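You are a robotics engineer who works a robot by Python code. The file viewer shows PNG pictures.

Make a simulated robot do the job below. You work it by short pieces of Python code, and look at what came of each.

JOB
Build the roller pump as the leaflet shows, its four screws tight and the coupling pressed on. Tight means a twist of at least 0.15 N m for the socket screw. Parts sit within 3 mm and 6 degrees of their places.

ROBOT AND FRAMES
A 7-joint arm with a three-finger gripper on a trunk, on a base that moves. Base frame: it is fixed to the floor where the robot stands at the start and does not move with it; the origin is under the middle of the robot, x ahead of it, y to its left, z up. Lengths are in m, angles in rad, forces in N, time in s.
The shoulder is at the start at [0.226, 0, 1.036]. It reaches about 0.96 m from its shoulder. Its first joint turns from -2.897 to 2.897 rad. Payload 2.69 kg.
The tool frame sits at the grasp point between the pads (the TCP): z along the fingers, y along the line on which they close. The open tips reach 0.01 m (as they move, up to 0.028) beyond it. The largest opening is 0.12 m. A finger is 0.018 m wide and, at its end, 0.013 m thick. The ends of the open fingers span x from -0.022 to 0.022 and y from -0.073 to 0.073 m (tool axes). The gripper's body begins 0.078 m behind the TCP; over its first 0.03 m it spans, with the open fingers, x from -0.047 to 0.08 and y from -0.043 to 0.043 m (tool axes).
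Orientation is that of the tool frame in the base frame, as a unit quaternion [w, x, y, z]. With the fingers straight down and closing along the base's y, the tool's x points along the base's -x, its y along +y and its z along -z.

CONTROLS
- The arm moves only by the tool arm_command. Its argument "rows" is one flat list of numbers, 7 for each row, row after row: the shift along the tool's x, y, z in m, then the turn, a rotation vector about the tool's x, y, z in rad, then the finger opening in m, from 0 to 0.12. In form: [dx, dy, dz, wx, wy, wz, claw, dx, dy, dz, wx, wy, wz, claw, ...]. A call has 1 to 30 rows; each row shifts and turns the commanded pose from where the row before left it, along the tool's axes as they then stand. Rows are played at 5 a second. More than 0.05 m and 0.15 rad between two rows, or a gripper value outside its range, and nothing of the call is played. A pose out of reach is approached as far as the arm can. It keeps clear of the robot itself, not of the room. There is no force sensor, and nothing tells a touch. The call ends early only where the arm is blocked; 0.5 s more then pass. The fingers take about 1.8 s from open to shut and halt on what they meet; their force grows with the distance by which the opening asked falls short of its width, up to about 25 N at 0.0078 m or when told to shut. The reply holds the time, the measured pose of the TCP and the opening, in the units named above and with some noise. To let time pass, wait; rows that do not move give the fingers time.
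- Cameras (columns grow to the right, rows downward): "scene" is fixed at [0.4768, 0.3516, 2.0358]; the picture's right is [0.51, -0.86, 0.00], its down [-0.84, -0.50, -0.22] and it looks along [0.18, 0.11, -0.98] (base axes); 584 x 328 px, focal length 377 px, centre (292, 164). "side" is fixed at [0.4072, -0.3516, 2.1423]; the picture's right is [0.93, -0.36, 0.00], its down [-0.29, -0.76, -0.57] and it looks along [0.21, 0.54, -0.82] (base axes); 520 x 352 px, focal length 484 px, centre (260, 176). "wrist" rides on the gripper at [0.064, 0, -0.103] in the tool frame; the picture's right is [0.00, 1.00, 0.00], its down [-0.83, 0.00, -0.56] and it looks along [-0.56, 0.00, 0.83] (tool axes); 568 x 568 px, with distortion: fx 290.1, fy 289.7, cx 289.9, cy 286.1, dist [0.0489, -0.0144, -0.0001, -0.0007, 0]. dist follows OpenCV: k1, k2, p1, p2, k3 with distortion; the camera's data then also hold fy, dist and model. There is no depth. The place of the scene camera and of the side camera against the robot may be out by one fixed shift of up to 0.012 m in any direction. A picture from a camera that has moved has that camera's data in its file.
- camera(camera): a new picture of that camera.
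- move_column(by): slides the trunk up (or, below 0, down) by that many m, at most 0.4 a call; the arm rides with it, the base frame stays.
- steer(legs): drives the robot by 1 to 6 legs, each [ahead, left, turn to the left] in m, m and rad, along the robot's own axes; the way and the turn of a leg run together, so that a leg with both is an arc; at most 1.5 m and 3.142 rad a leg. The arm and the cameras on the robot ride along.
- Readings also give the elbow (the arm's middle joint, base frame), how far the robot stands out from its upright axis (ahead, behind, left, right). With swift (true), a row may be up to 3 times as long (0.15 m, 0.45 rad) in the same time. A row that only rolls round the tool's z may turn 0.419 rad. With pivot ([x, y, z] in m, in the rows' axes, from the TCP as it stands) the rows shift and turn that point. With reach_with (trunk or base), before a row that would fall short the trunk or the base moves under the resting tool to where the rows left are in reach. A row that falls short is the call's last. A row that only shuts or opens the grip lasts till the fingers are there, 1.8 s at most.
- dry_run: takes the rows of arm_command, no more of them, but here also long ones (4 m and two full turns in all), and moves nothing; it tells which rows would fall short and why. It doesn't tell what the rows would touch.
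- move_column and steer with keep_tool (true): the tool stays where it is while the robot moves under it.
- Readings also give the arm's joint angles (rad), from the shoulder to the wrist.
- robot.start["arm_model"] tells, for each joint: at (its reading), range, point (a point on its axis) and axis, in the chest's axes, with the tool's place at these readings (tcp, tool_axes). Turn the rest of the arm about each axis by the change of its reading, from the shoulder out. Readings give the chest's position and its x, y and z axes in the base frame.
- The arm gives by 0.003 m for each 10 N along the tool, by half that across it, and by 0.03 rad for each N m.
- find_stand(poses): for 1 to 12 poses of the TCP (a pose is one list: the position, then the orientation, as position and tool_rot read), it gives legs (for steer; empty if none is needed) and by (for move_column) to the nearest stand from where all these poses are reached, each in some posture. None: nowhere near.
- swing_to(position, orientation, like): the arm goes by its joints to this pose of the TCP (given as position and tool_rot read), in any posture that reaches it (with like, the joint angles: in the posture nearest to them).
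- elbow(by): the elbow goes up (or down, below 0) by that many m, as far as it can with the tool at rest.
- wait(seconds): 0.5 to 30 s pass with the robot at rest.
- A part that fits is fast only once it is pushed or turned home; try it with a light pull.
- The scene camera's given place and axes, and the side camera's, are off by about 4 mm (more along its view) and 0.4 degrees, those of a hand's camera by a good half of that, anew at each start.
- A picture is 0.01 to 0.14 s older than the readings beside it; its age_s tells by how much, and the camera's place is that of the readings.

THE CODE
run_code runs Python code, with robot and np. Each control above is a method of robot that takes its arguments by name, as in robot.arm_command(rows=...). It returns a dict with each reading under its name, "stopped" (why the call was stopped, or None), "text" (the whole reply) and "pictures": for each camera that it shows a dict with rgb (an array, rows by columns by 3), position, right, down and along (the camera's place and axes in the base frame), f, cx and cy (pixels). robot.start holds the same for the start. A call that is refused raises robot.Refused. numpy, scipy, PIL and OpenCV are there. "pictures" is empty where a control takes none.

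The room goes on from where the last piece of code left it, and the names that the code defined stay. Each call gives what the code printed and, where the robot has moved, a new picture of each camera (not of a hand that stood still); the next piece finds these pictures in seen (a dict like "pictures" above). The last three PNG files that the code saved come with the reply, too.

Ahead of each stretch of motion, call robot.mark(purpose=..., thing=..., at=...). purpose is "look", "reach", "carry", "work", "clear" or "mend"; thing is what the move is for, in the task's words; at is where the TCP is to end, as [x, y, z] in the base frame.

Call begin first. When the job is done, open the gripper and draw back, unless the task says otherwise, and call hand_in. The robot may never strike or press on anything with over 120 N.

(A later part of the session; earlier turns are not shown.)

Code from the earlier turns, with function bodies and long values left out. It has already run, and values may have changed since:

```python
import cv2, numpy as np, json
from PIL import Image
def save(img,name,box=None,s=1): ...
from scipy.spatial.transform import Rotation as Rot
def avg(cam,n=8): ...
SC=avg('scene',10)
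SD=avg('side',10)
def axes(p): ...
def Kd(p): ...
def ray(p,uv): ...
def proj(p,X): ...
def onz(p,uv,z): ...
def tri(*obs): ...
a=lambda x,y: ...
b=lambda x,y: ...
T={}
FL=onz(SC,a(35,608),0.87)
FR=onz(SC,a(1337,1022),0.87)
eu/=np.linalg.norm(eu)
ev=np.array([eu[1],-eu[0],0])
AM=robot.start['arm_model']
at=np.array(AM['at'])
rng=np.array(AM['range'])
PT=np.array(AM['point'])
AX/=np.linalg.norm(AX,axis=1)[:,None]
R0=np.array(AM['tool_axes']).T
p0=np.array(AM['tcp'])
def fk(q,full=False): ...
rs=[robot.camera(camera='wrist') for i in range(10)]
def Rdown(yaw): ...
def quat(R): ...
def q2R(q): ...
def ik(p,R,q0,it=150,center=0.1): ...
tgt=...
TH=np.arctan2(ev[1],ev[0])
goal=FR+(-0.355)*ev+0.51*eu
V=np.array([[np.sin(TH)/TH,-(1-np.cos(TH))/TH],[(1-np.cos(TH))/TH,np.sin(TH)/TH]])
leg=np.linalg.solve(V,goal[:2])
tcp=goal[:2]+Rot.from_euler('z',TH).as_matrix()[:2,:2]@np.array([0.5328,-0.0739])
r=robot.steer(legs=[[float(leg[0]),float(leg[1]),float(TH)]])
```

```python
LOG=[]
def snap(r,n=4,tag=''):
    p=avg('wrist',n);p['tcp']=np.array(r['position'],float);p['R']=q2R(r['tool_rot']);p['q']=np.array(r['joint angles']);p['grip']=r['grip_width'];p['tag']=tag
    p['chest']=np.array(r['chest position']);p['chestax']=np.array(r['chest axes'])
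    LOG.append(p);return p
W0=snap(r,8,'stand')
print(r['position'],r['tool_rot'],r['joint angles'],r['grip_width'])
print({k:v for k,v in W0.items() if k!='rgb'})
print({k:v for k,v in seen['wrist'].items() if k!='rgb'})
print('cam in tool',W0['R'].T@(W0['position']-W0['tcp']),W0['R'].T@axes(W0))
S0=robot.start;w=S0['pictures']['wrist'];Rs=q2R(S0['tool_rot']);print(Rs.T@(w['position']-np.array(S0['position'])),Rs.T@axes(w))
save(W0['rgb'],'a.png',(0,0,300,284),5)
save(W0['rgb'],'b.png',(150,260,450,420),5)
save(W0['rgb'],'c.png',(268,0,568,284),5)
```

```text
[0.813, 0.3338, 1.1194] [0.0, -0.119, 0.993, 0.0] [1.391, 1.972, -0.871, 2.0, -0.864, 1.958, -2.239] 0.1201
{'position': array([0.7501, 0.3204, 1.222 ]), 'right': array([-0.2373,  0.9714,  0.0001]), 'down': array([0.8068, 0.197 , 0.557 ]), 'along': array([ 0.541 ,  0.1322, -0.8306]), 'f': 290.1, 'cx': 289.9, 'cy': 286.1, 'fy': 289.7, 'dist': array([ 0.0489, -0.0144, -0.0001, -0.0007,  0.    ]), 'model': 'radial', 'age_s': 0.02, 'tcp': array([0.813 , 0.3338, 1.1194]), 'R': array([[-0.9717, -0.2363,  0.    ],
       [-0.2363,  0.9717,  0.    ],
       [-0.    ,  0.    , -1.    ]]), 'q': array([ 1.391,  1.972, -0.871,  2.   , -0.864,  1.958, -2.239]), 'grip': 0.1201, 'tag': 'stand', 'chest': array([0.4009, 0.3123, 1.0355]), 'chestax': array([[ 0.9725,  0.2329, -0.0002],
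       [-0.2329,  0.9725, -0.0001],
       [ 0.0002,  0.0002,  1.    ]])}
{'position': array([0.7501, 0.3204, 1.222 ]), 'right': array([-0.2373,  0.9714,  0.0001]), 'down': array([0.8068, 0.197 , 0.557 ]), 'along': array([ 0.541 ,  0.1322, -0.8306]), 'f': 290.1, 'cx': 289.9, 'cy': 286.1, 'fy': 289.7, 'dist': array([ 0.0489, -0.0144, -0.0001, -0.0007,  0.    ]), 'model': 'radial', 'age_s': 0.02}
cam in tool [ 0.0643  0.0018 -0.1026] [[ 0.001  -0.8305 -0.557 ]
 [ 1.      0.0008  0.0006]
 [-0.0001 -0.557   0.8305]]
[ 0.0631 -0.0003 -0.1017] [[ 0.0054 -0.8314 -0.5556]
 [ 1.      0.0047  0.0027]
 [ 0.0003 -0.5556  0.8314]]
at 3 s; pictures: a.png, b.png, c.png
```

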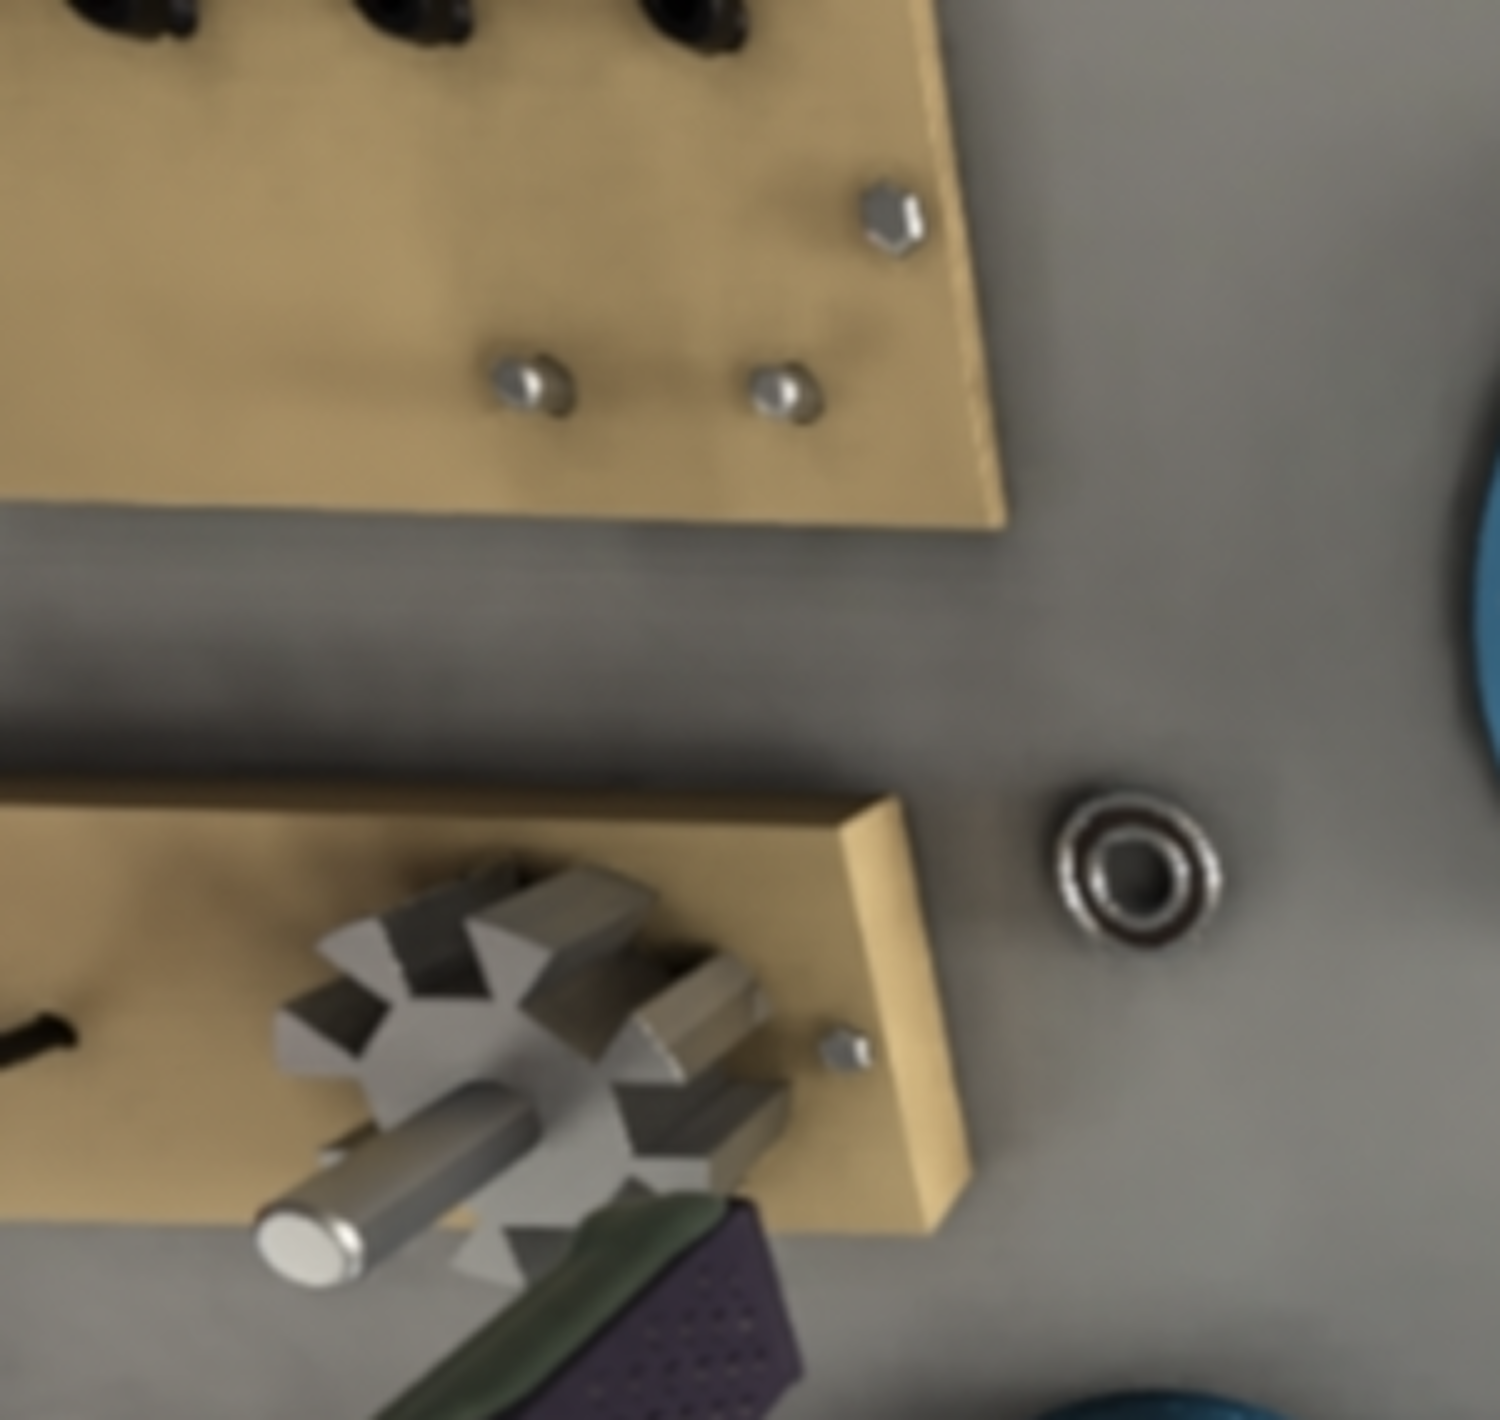

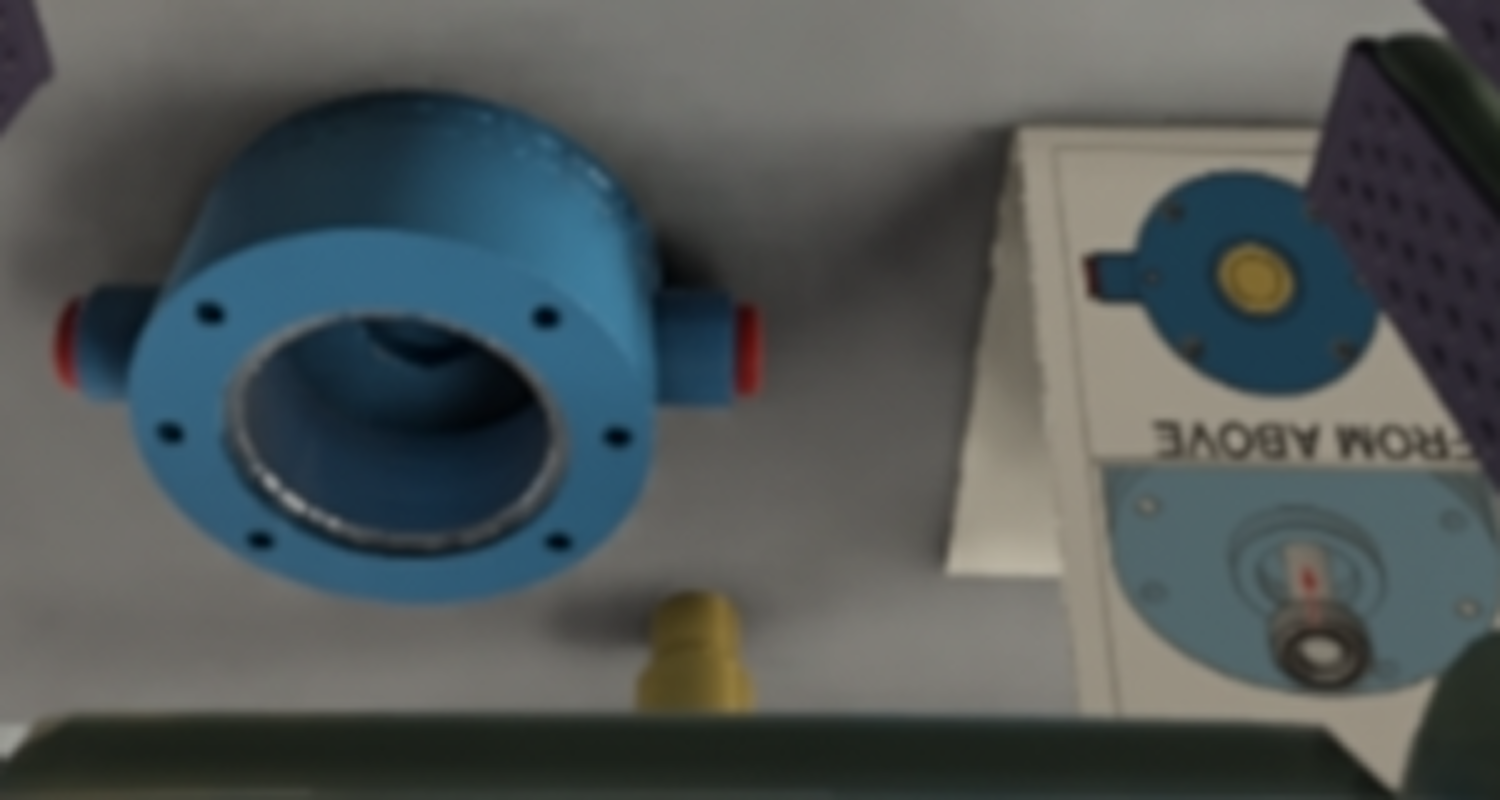

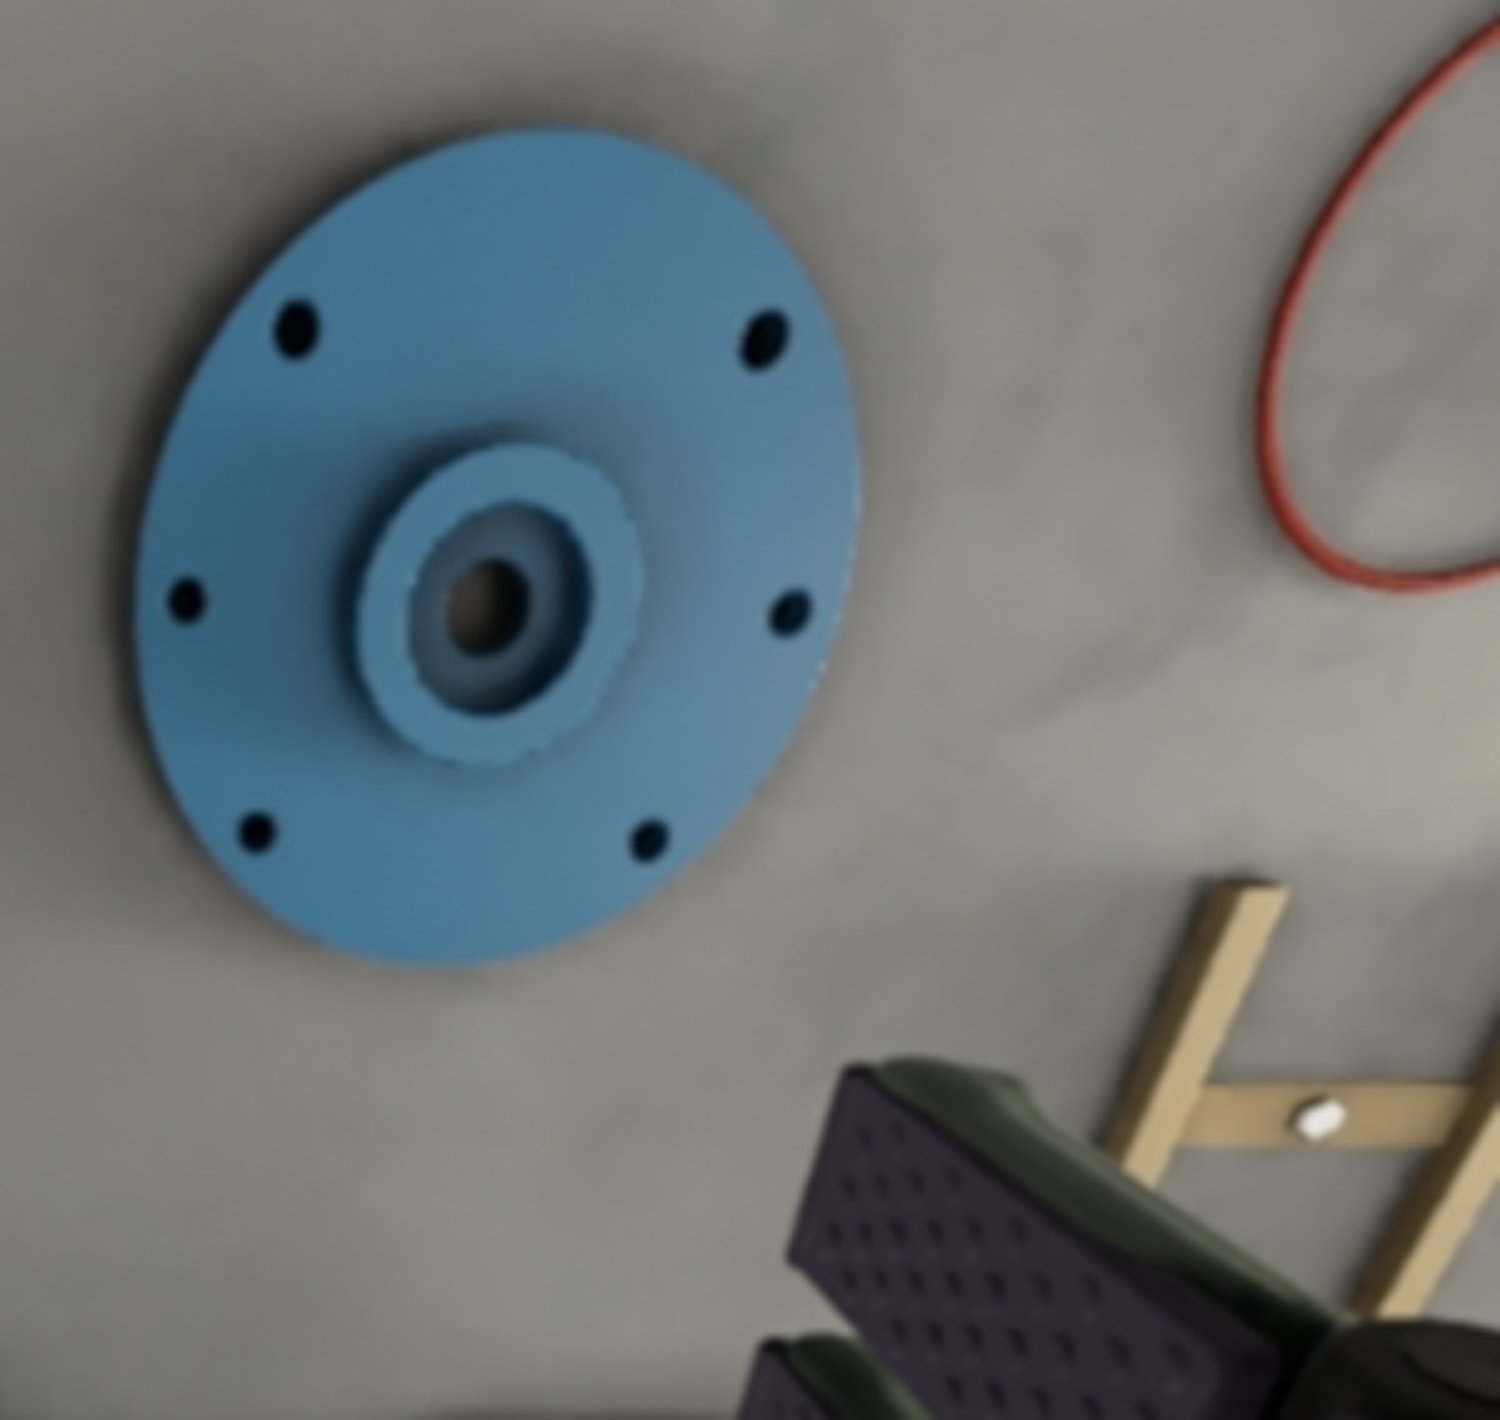

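```python
from scipy.optimize import least_squares
from scipy import ndimage as ndi
HE0=np.array([0.064,0,-0.103]);_a=np.arctan2(0.5565,0.831)
RHE0=np.array([[0,1,0],[-np.cos(_a),0,-np.sin(_a)],[-np.sin(_a),0,np.cos(_a)]]).T
HE=np.zeros(6)
def wcam(p,he=None,d=None):
    he=HE if he is None else he
    R=p['R'];t=p['tcp']
    if d is None: d=p.get('d',np.zeros(6))
    R=Rot.from_rotvec(d[3:]).as_matrix()@R;t=t+d[:3]
    M=R@Rot.from_rotvec(he[3:]).as_matrix()@RHE0
    c=dict(p);c['position']=t+R@(HE0+he[:3]);c['right'],c['down'],c['along']=M.T
    return c
def blob(p,uv,rad,ch=2,sign=1):
    img=p['rgb'].astype(float);g=img[...,ch] if ch is not None else img.mean(2)
    u,v=uv
    for it in range(4):
        R=int(rad*1.6+3);x0=int(round(u));y0=int(round(v))
        ys,xs=np.mgrid[y0-R:y0+R+1,x0-R:x0+R+1]
        if xs.min()<0 or ys.min()<0 or xs.max()>=g.shape[1] or ys.max()>=g.shape[0]: return None
        w=g[ys,xs]*sign;d=np.hypot(xs-u,ys-v)
        bg=np.median(w[(d>rad*1.15+0.7)&(d<rad*1.15+2.2)]);fg=np.percentile(w[d<max(rad*.7,1)],30)
        m=np.clip((bg-w)/(bg-fg+1e-6),0,1);m=np.clip((m-0.2)/0.6,0,1)*(d<rad*1.15+1.2)
        if m.sum()<=0: return None
        u=(m*xs).sum()/m.sum();v=(m*ys).sum()/m.sum()
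    return np.array([u,v])
z5=lambda x,y,x0,y0,s=5:((x+.5)/s-.5+x0,(y+.5)/s-.5+y0)
# names: n=near,p=pin,f=far ; L=+u, R=-u
OBS=[]
hw={'hnR':(210,313),'hnL':(545,317),'hpR':(170,432),'hpL':(618,437),'hfR':(261,540),'hfL':(558,541)}
hs={'hnR':(1069,420),'hnL':(962,386),'hpR':(1105,376),'hpL':(954,330),'hfR':(1095,319),'hfL':(990,289)}
hd={'hnR':(907,759),'hnL':(832,683),'hpR':(965,749),'hpL':(858,643),'hfR':(990,707),'hfL':(916,632)}
cw={'cnR':(296,328),'cnL':(764,340),'cpR':(186,600),'cpL':(790,613),'cfR':(257,832),'cfL':(649,840)}
cs={'cnR':(769,694),'cnL':(663,660),'cpR':(807,650),'cpL':(659,600),'cfR':(801,593),'cfL':(697,559)}
cd={'cnR':(497,819),'cnL':(434,742),'cpR':(556,810),'cpL':(467,702),'cfR':(586,768),'cfL':(525,692)}
for k in hw: OBS+=[(0,k,blob(W0,z5(*hw[k],150,260),3)),('SC',k,blob(SC,a(*hs[k]),1.3)),('SD',k,blob(SD,b(*hd[k]),1.3))]
for k in cw: OBS+=[(0,k,blob(W0,z5(*cw[k],268,0),5.5)),('SC',k,blob(SC,a(*cs[k]),1.3)),('SD',k,blob(SD,b(*cd[k]),1.3))]
def getc(i): return SC if i=='SC' else SD if i=='SD' else wcam(LOG[i])
def tb(X): X=np.array(X);return np.stack([(X-FR)@ev,(X-FR)@eu,X[...,2]],-1)
def bt(v,u,z): X=FR+v*ev+u*eu;X[2]=z;return X
X={}
for k in list(hw)+list(cw):
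    o=[(getc(i),uv) for i,n,uv in OBS if n==k]
    X[k],e=tri(*o);print(k,tb(X[k]),np.round(e,4),tb(tri(o[0],o[1])[0]),tb(tri(o[0],o[2])[0]))
```

```text
hnR [0.3596 0.3204 0.9492] [0.0074 0.0091 0.0037] [0.3734 0.3138 0.9309] [0.3502 0.3185 0.9553]
hnL [0.362  0.4044 0.9462] [0.0081 0.009  0.0052] [0.3881 0.3984 0.9101] [0.3473 0.3999 0.9595]
hpR [0.402  0.303  0.9491] [0.008  0.0096 0.004 ] [0.4175 0.2955 0.9306] [0.3918 0.3014 0.9549]
hpL [0.4062 0.422  0.9441] [0.0086 0.0087 0.0059] [0.4315 0.4174 0.9131] [0.3892 0.4167 0.9588]
hfR [0.4459 0.3201 0.9471] [0.0087 0.0099 0.0048] [0.4647 0.3124 0.9269] [0.4336 0.318  0.9543]
hfL [0.4481 0.4047 0.9452] [0.0093 0.009  0.0059] [0.4727 0.3991 0.9178] [0.4316 0.4003 0.9574]
cnR [0.1004 0.4745 0.8924] [0.0074 0.0074 0.0045] [0.1022 0.4733 0.894 ] [0.0964 0.4696 0.8998]
cnL [0.1026 0.5616 0.8849] [0.0082 0.0069 0.0051] [0.1048 0.5608 0.8776] [0.098  0.5553 0.8943]
cpR [0.1418 0.4561 0.8949] [0.0072 0.0078 0.0047] [0.1433 0.4551 0.8989] [0.1364 0.451  0.9043]
cpL [0.1468 0.58   0.8806] [0.0081 0.0077 0.0058] [0.1502 0.5797 0.8711] [0.1398 0.5717 0.8941]
cfR [0.1846 0.4734 0.8933] [0.008  0.0083 0.0051] [0.195  0.4729 0.86  ] [0.1756 0.4658 0.9106]
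cfL [0.1891 0.561  0.8829] [0.0085 0.007  0.006 ] [0.1963 0.5626 0.8605] [0.1765 0.5463 0.9119]
at 3 s; pictures: none, as the robot has not moved
```

```python
CMD={'p':np.array(r['position'],float),'R':q2R(r['tool_rot']),'g':0.12}
def yaw_of(R,near=0):
    y=np.arctan2(-R[1,0],-R[0,0]);return y+2*np.pi*np.round((near-y)/(2*np.pi))
CMD['yaw']=yaw_of(CMD['R'])
last=r
def plan(wps,v=0.2,w=0.62,sm=0.5):
    # wps: (pos,yaw,grip[,speed]); None keeps the value
    P=[np.r_[CMD['p'],CMD['yaw'],CMD['g']]];ts=[0]
    for wp in wps:
        s=P[-1].copy()
        if wp[0] is not None: s[:3]=wp[0]
        if wp[1] is not None: s[3]=wp[1]
        if wp[2] is not None: s[4]=wp[2]
        vv=wp[3] if len(wp)>3 else v
        d=np.linalg.norm(s[:3]-P[-1][:3])
        ww=w if d>1e-6 else max(w,1.8)
        dt=max(d/vv,abs(s[3]-P[-1][3])/ww,abs(s[4]-P[-1][4])/0.065,0.05)
        P.append(s);ts.append(ts[-1]+dt)
    P=np.array(P);Tt=ts[-1]+sm;n=max(1,int(np.ceil(Tt/0.2-1e-6)))
    out=[]
    for i in range(1,n+1):
        t=Tt*i/n;tt=np.linspace(t-sm,t,21)
        out.append([np.interp(tt,ts,P[:,j]).mean() for j in range(5)])
    return np.array(out)
TILT=np.zeros(3)
def mkrows(S):
    p=CMD['p'].copy();R=CMD['R'].copy();rows=[];st=[]
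    for s in S:
        R2=Rot.from_rotvec(TILT).as_matrix()@Rdown(s[3]);d=R.T@(s[:3]-p);wv=Rot.from_matrix(R.T@R2).as_rotvec()
        d[np.abs(d)<1e-9]=0;wv[np.abs(wv)<1e-9]=0
        rows.append([*map(float,d),*map(float,wv),float(np.clip(s[4],0,0.12))]);p=s[:3].copy();R=R2;st.append((p,R,s[3],s[4]))
    return rows,st
def show(r):
    p=np.array(r['position']);R=q2R(r['tool_rot'])
    print('t',r['t'],'stop',r['stopped'],'tb',tb(p),'err mm',np.round((p-CMD['p'])*1e3,1),'rot',np.round(Rot.from_matrix(R@CMD['R'].T).as_rotvec(),4),'yaw',round(np.degrees(CMD['yaw']-TH),1),'grip',r['grip_width'],'q',r['joint angles'],'trunk',r['trunk travel left (down, up)'][1])
def play(S,quiet=False,**kw):
    global last
    rows,st=mkrows(S)
    for i in range(0,len(rows),30):
        r=robot.arm_command(rows=[x for row in rows[i:i+30] for x in row],**kw)
        j=min(i+30,len(rows))-1
        CMD['p'],CMD['R'],CMD['yaw'],CMD['g']=st[j][0].copy(),st[j][1],st[j][2],st[j][3]
        last=r
        if r['stopped']:
            print('STOPPED',r['text']);show(r);raise RuntimeError('stopped')
    if not quiet: show(r)
    return r
def go(wps,quiet=False,**k): return play(plan(wps,**k),quiet)
def dry(wps,**k):
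    rows,st=mkrows(plan(wps,**k));print(len(rows),robot.dry_run(rows=[x for row in rows[:30] for x in row])['text'])
def grip(g,quiet=False): return play(np.array([np.r_[CMD['p'],CMD['yaw'],g]]),quiet)
def mark(p,t,at): robot.mark(purpose=p,thing=t,at=[float(x) for x in at])
Y=lambda deg: TH+np.radians(deg)
B1=onz(wcam(W0),z5(1140,868,0,0),0.88);print(tb(B1))
tg=np.r_[B1[:2],1.04]
dry([(tg,Y(-45),0.08)])
mark('reach','bearing',tg)
r=go([(tg,Y(-45),0.08)])
print(r['text']);print(list(r['pictures']))
W1=snap(r,6,'b1a')
```

```text
[0.1935 0.3654 0.88  ]
9 every row is in reach
t 5.4 stop None tb [0.1947 0.3656 1.04  ] err mm [1.2 0.4 0. ] rot [ 0.0058 -0.0016 -0.0046] yaw -45.0 grip 0.0802 q [1.59, 1.936, -1.075, 2.08, -1.0, 1.784, -1.696] trunk 0.0
t: 5.4
position: [0.8434, 0.2697, 1.04]
tool_rot: [0.0, 0.277, 0.961, 0.003]
grip_width: 0.0802
joint angles: [1.59, 1.936, -1.075, 2.08, -1.0, 1.784, -1.696]
elbow: [0.5965, 0.0189, 1.1804]
joints allow a turn about the tool's z of: [0.0, -1.396]
trunk travel left (down, up): [-0.613, 0.0]
robot x, y, heading: [0.2778, 0.2822, 0.245]
stands out: [0.603, 0.306, 0.306, 0.408]
chest position: [0.4011, 0.3125, 1.035]
chest axes: [[0.9725, 0.2329, 0.0], [-0.2329, 0.9725, 0.0], [0.0, 0.0, 1.0]]
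[]
at 5 s; pictures: scene, wrist, side
```

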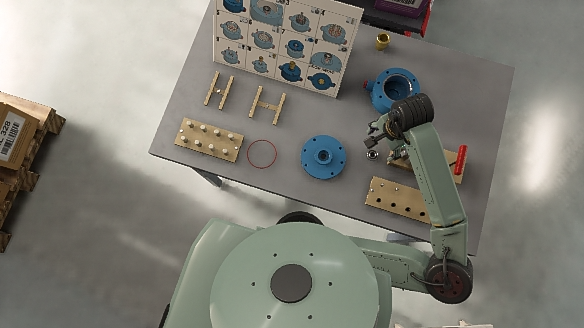

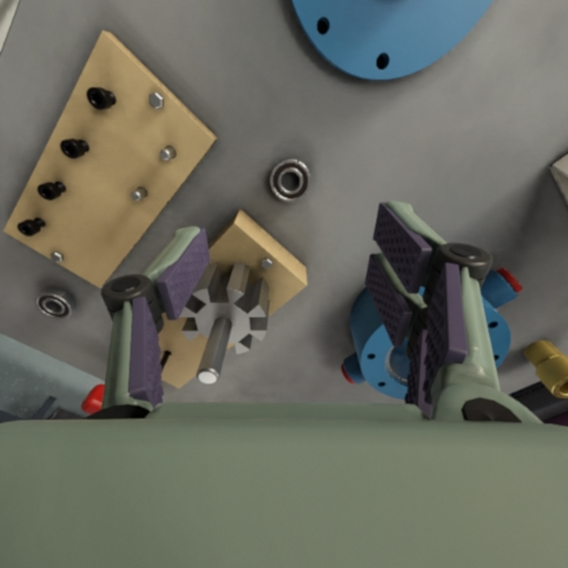

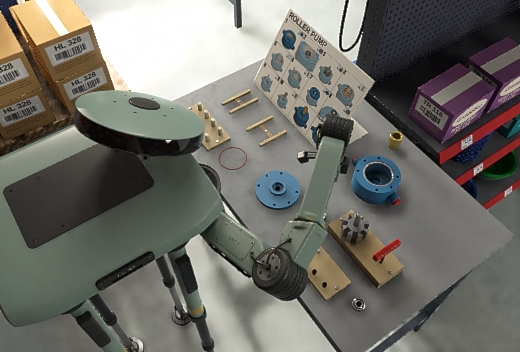

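```python
print('cam in tool',W1['R'].T@(W1['position']-W1['tcp']),Rot.from_matrix((W1['R']@RHE0).T@axes(W1)).as_rotvec())
print('cam in tool',W0['R'].T@(W0['position']-W0['tcp']),Rot.from_matrix((W0['R']@RHE0).T@axes(W0)).as_rotvec())
def grid(p,name,box,s=5,pts=None,gam=1.0,step=10):
    img=p['rgb'] if isinstance(p,dict) else p
    x0,y0,x1,y1=[int(t) for t in box];x0=max(x0,0);y0=max(y0,0)
    im=img[y0:y1,x0:x1]
    if gam!=1: im=(255*(im/255.)**gam).astype(np.uint8)
    im=cv2.resize(im,None,fx=s,fy=s,interpolation=cv2.INTER_CUBIC).copy()
    f=lambda u,v:((u-x0+.5)*s-.5,(v-y0+.5)*s-.5)
    for u in range((x0//step+1)*step,x1,step):
        x=int(f(u,0)[0]);cv2.line(im,(x,0),(x,8),(255,255,0),1)
        if u%(2*step)==0: cv2.putText(im,str(u),(x-14,22),0,0.45,(255,255,0),1,cv2.LINE_AA)
    for v in range((y0//step+1)*step,y1,step):
        y=int(f(0,v)[1]);cv2.line(im,(0,y),(8,y),(255,255,0),1)
        if v%(2*step)==0: cv2.putText(im,str(v),(10,y+5),0,0.45,(255,255,0),1,cv2.LINE_AA)
    if pts is not None:
        cols=[(0,255,0),(255,0,255),(0,255,255),(255,128,0),(255,255,0),(255,0,0)]
        for j,grp in enumerate(pts):
            for u,v in np.array(grp).reshape(-1,2):
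                if not np.isfinite(u+v) or abs(u)+abs(v)>5000: continue
                x,y=f(u,v);cv2.circle(im,(int(round(x*16)),int(round(y*16))),20,cols[j%6],-1,cv2.LINE_AA,4)
    Image.fromarray(im).save(name)
grid(W1,'a.png',(0,0,300,300),5)
grid(W1,'b.png',(160,150,460,420),5)
grid(W0,'c.png',(0,200,200,420),6)
```

```text
cam in tool [ 0.0662  0.0006 -0.1028] [-0.0028  0.0006 -0.0061]
cam in tool [ 0.0643  0.0018 -0.1026] [-0.0006  0.0006 -0.0008]
at 5 s; pictures: a.png, b.png, c.png
```

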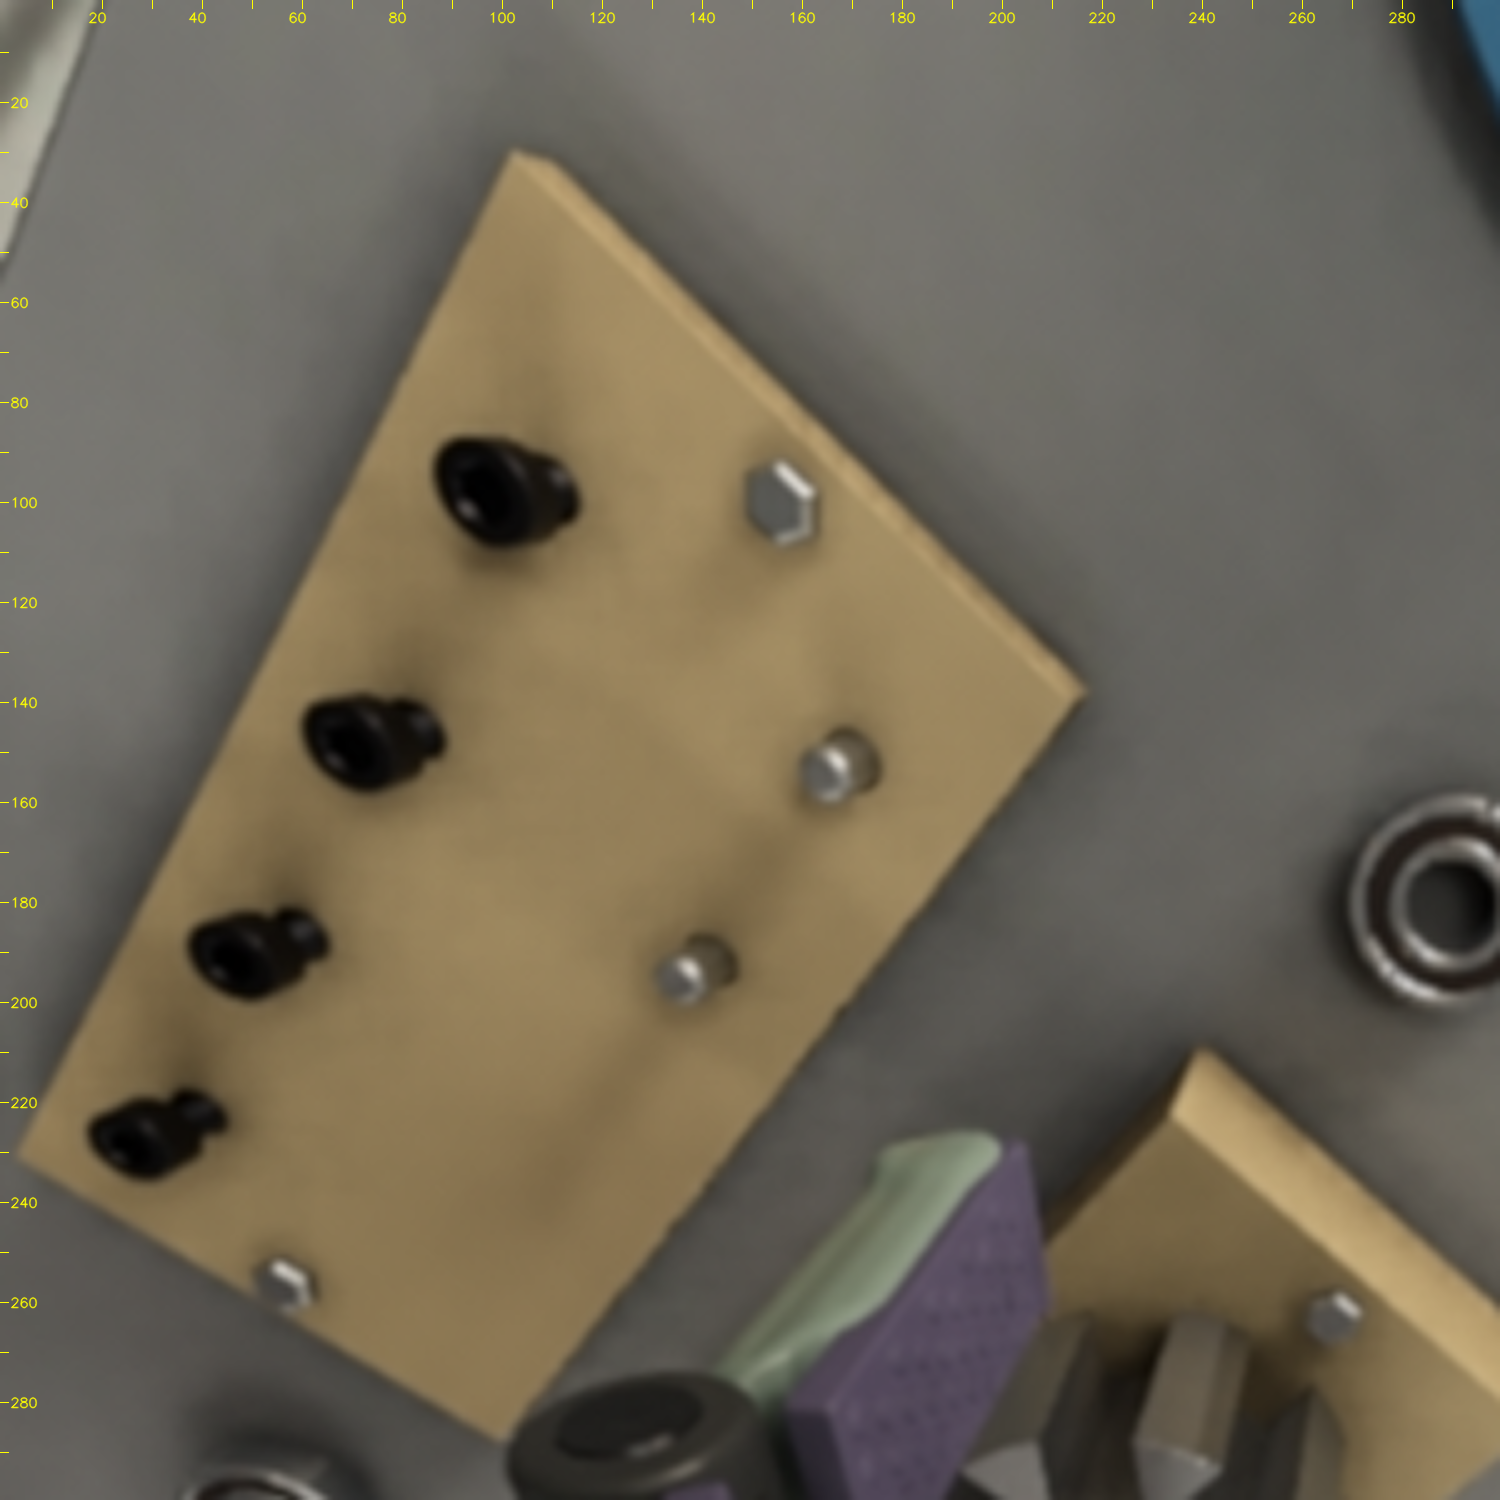

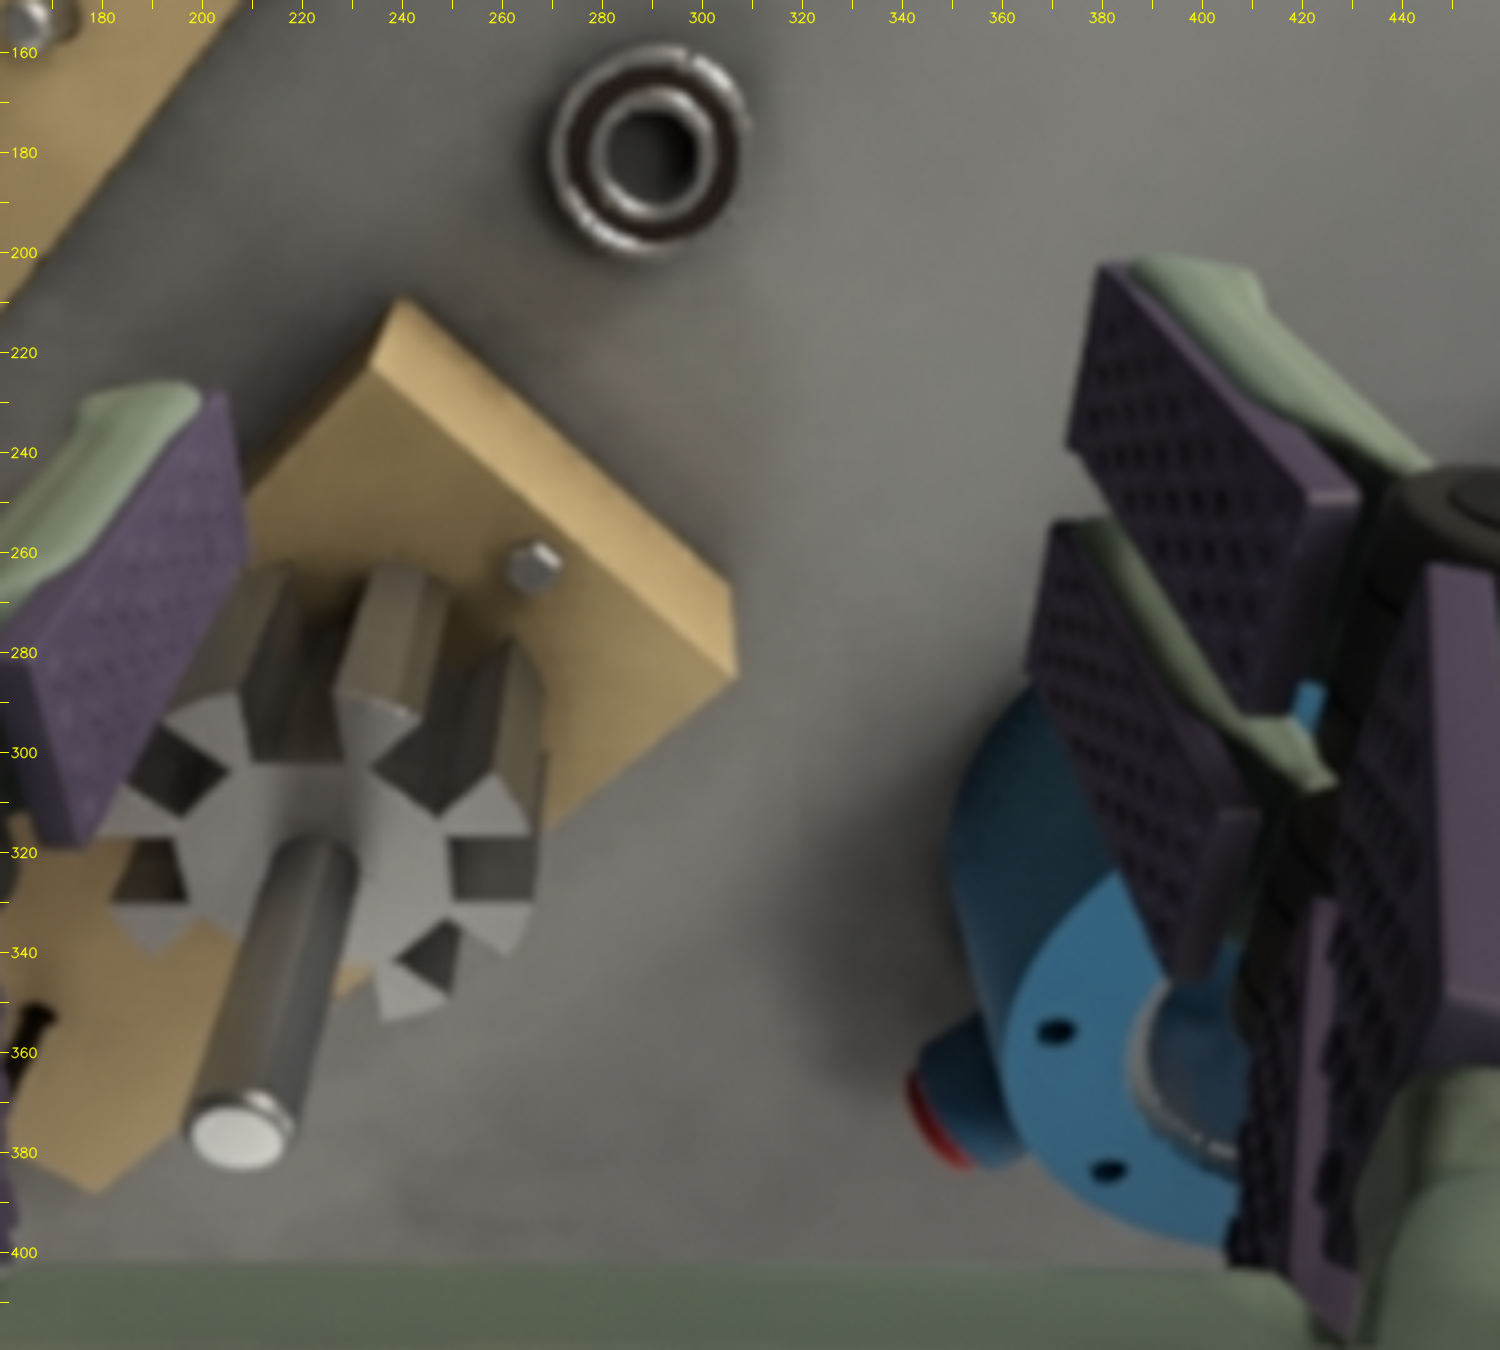

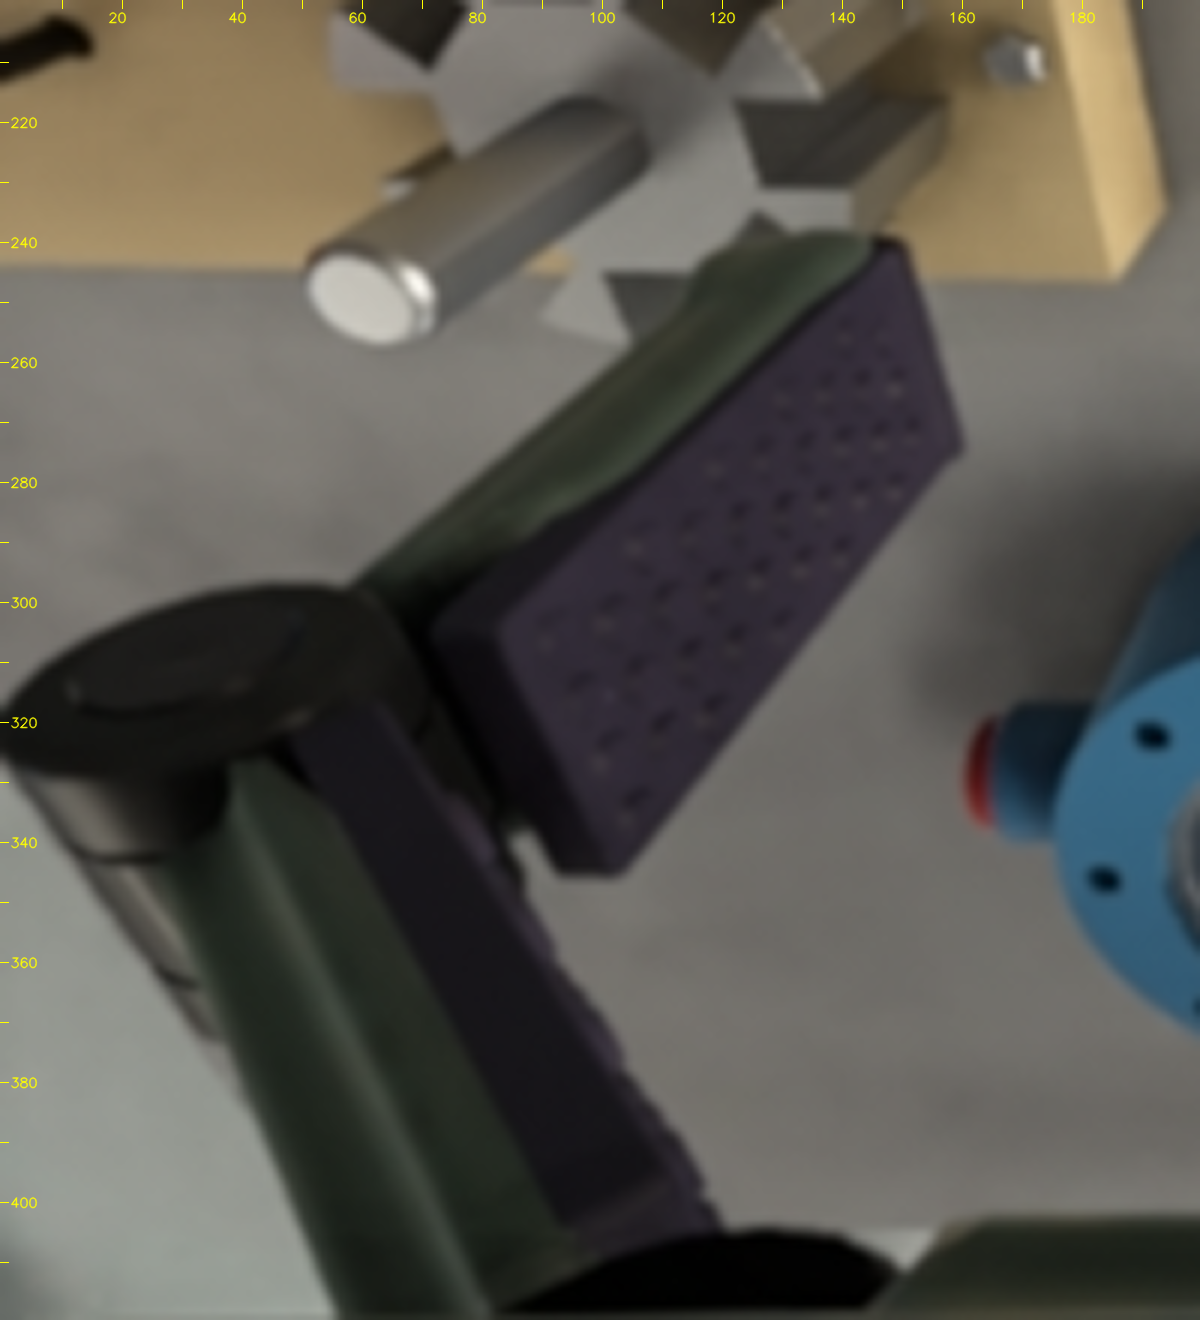

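```python
OB=[]  # (view, name, uv, sigma)
for i,n,uv in OBS: OB.append((i,n,np.array(uv),0.3))
def add(i,d,x0=0,y0=0,s=5,sig=0.5):
    for n,(x,y) in d.items():
        OB[:]=[o for o in OB if not(o[0]==i and o[1]==n)]
        OB.append((i,n,np.array(z5(x,y,x0,y0,s)),sig))
def addb(i,n,uv,rad,sig=0.25,**k):
    c=blob(LOG[i],uv,rad,**k)
    if c is None: return
    OB[:]=[o for o in OB if not(o[0]==i and o[1]==n)];OB.append((i,n,c,sig));return c
add(0,{'bdT':(988,527),'bdB':(1005,526),'bolt1':(889,219),'pin1':(775,392),'pin2':(517,383),'bkNT':(840,827),'bkFT':(932,1232),'bkNB':(895,797),'bkFB':(972,1177),'bolt2':(842,1052),'brg1':(1139,870),'shaft':(303,1247)})
add(1,{'bdT':(1072,700),'bdB':(1087,690),'bolt1':(778,507),'pin1':(825,775),'pin2':(680,982)})
add(1,{'bkNT':(370,367),'bkNB':(402,296),'bkFT':(738,677),'bkFB':(730,587),'bolt2':(532,568),'brg1':(648,151),'shaft':(237,1138)},160,150)
addb(1,'hnR',z5(1057,1031,160,150),4);addb(1,'hpR',z5(1109,1171,160,150),3.5);addb(1,'cpR',(323,25),9);addb(1,'cfR',(383,61),8)
PLANES={'hz':['hnR','hnL','hpR','hpL','hfR','hfL'],'cz':['cnR','cnL','cpR','cpL','cfR','cfL'],'tz':['bdB','bkNB','bkFB']}
FX={'SC':np.zeros(6),'SD':np.zeros(6)}
def fcam(p,d):
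    c=dict(p);M=Rot.from_rotvec(d[3:]).as_matrix()@axes(p);c['position']=p['position']+d[:3];c['right'],c['down'],c['along']=M.T;return c
def getc(i): return fcam(SC,FX['SC']) if i=='SC' else fcam(SD,FX['SD']) if i=='SD' else wcam(LOG[i])
SP,SR=0.0004,0.002
def BA(verbose=True):
    global HE
    from scipy.sparse import lil_matrix
    names=sorted({o[1] for o in OB if sum(1 for q in OB if q[1]==o[1])>=2})
    ob=[o for o in OB if o[1] in names]
    views=sorted({o[0] for o in ob if not isinstance(o[0],str)})
    for n in names:
        if n not in X: X[n]=tri(*[(getc(o[0]),o[2]) for o in ob if o[1]==n])[0]
    x0=np.r_[HE,FX['SC'],FX['SD'],np.concatenate([LOG[i].get('d',np.zeros(6)) for i in views]),np.concatenate([X[n] for n in names])]
    nv=len(views);ix={n:j for j,n in enumerate(names)}
    G={i:([ix[o[1]] for o in ob if o[0]==i],np.array([o[2] for o in ob if o[0]==i]),np.array([o[3] for o in ob if o[0]==i])) for i in views+['SC','SD']}
    def res(x,det=False):
        Pp=x[18+6*nv:].reshape(-1,3);out=[];D={}
        for j,i in enumerate(views+['SC','SD']):
            c=fcam(SC,x[6:12]) if i=='SC' else fcam(SD,x[12:18]) if i=='SD' else wcam(LOG[i],x[:6],x[18+6*j:24+6*j])
            e=proj(c,Pp[G[i][0]])-G[i][1];D[i]=e;out.append((e/G[i][2][:,None]).ravel())
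        if det: return D
        out+= [x[:3]/0.002,x[3:6]/0.004,x[6:9]/0.01,x[9:12]/0.007,x[12:15]/0.01,x[15:18]/0.007,(x[18:18+6*nv].reshape(-1,6)/np.r_[[SP]*3,[SR]*3]).ravel()]
        for k,L in PLANES.items():
            zz=np.array([Pp[ix[n],2] for n in L if n in ix])
            if len(zz): out.append((zz-zz.mean())/0.0001)
        return np.concatenate(out)
    s=least_squares(res,x0,x_scale=1e-3,loss='soft_l1',f_scale=2.0,max_nfev=40);x=s.x
    HE=x[:6];FX['SC']=x[6:12];FX['SD']=x[12:18]
    for j,i in enumerate(views): LOG[i]['d']=x[18+6*j:24+6*j]
    C=np.sqrt(np.diag(np.linalg.pinv(s.jac.T@s.jac)))
    for n in names: X[n]=x[18+6*nv:].reshape(-1,3)[ix[n]]
    D=res(x,True)
    print('HE mm/mrad',np.round(HE*1e3,2),'+-',np.round(C[:6]*1e3,2))
    if verbose:
        for i in D: print(i,'rms',round(float(np.sqrt((D[i]**2).mean())),2),'max',names[G[i][0][int(np.argmax(np.abs(D[i]).max(1)))]],round(float(np.abs(D[i]).max()),2),np.round(LOG[i]['d']*1e3,1) if not isinstance(i,str) else np.round(FX[i]*1e3,1))
        for n in names: print(n,tb(X[n]),np.round(C[18+6*nv:].reshape(-1,3)[ix[n]]*1e3,1))
BA()
def toolray(uv):
    c=wcam({**W0,'R':np.eye(3),'tcp':np.zeros(3)},d=np.zeros(6));return ray(c,uv)
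def ony(uv,y):
    o,v=toolray(uv);return o+v*(y-o[1])/v[1]
for uv in [(905,243),(965,450),(497,628),(625,875)]: print('g.12 single',ony(z5(*uv,0,200,6),-0.06))
for uv in [(225,392),(252,555),(30,665),(85,848)]: print('g.08 single',ony(z5(*uv,160,150),-0.04))
for uv in [(1098,265),(1066,447),(1052,523),(1026,675),(1308,497),(1220,815)]: print('g.08 double',ony(z5(*uv,160,150),0.04))
```

```text
HE mm/mrad [-0.77 -0.51 -0.22  0.17 -1.6  -1.5 ] +- [1.16 1.03 1.98 2.8  3.13 3.36]
0 rms 0.13 max bdT 0.48 [ 0.1  0.   0.   0.4 -0.2 -0.8]
1 rms 0.13 max bdT 0.29 [-0.1 -0.  -0.  -0.3  0.2  1.3]
SC rms 0.08 max cpL 0.24 [ 0.6 -7.7 -9.7 -4.2  2.8 -1.6]
SD rms 0.1 max cpL 0.21 [-0.4 -7.1  3.3 -3.2 -1.  -4.6]
bdB [0.1317 0.346  0.8792] [1.1 1.5 5.5]
bdT [0.1315 0.3454 0.889 ] [1.1 1.6 5.7]
bkFB [0.2702 0.314  0.8792] [3.  1.7 5.5]
bkFT [0.2609 0.3208 0.9303] [12.2  5.9 20.7]
bkNB [0.1817 0.3137 0.8792] [1.7 1.8 5.5]
bkNT [0.1819 0.3117 0.9095] [2.4 3.1 8.7]
bolt1 [0.0873 0.336  0.8895] [1.  1.4 4.1]
bolt2 [0.2274 0.302  0.9099] [ 7.1  5.8 16.3]
brg1 [0.1963 0.3639 0.8765] [ 3.   1.8 12.1]
cfL [0.1864 0.5513 0.8863] [1.2 1.5 3.1]
cfR [0.185  0.4662 0.8863] [1.1 1.2 3.1]
cnL [0.1013 0.5526 0.8863] [1.2 1.4 3.1]
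cnR [0.1    0.4674 0.8863] [1.  1.1 3.1]
cpL [0.1441 0.5695 0.8863] [1.2 1.5 3.1]
cpR [0.1422 0.4492 0.8863] [1.  1.  3.1]
hfL [0.4482 0.3964 0.941 ] [2.4 1.6 2.9]
hfR [0.4477 0.3113 0.941 ] [2.6 1.5 2.9]
hnL [0.363  0.3966 0.941 ] [1.9 1.3 2.9]
hnR [0.3623 0.3117 0.941 ] [2.1 1.3 2.9]
hpL [0.4058 0.414  0.941 ] [2.1 1.5 2.9]
hpR [0.4049 0.2939 0.941 ] [2.4 1.4 2.9]
pin1 [0.112  0.3131 0.8985] [1.  1.8 4.6]
pin2 [0.1119 0.2677 0.8974] [1.1 2.3 4.6]
shaft [0.226  0.2523 1.0096] [2.  2.1 3.1]
g.12 single [ 0.0095 -0.06    0.0118]
g.12 single [-0.0077 -0.06    0.0116]
g.12 single [ 0.0113 -0.06   -0.0355]
g.12 single [-0.0055 -0.06   -0.0352]
g.08 single [ 0.01   -0.04    0.0242]
g.08 single [-0.0068 -0.04    0.0236]
g.08 single [ 0.0121 -0.04   -0.0253]
g.08 single [-0.0034 -0.04   -0.0249]
g.08 double [0.0209 0.04   0.0278]
g.08 double [0.0031 0.04   0.0276]
g.08 double [-0.0053  0.04    0.0277]
g.08 double [-0.0235  0.04    0.0274]
g.08 double [ 0.0225  0.04   -0.022 ]
g.08 double [-0.0024  0.04   -0.0223]
at 5 s; pictures: none, as the robot has not moved
```

```python
tg=np.r_[X['brg1'][:2],0.955]
mark('reach','bearing',tg)
r=go([(tg,Y(-90),0.048)])
W2=snap(r,6,'b1b')
print(r['text'])
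c=wcam(W2)
grid(W2,'a.png',(0,0,284,300),5,[[proj(c,X[n]) for n in X]])
grid(W2,'b.png',(150,130,450,420),5,[[proj(c,X[n]) for n in X]])
```

```text
t 7.8 stop None tb [0.1961 0.364  0.9548] err mm [-0.2  0.1 -0.2] rot [ 0.0012  0.0016 -0.0033] yaw -90.0 grip 0.0488 q [1.621, 1.916, -1.274, 2.206, -1.119, 1.59, -0.92] trunk 0.0
t: 7.8
position: [0.8451, 0.2685, 0.9548]
tool_rot: [-0.001, 0.623, 0.782, 0.0]
grip_width: 0.0488
joint angles: [1.621, 1.916, -1.274, 2.206, -1.119, 1.59, -0.92]
elbow: [0.5898, 0.0092, 1.1659]
joints allow a turn about the tool's z of: [0.175, -2.094]
trunk travel left (down, up): [-0.613, 0.0]
robot x, y, heading: [0.2778, 0.2822, 0.245]
stands out: [0.601, 0.306, 0.306, 0.414]
chest position: [0.3995, 0.3119, 1.0352]
chest axes: [[0.9725, 0.2329, 0.0], [-0.2329, 0.9725, 0.0], [0.0, 0.0, 1.0]]
at 8 s; pictures: scene, wrist, side, a.png, b.png
```

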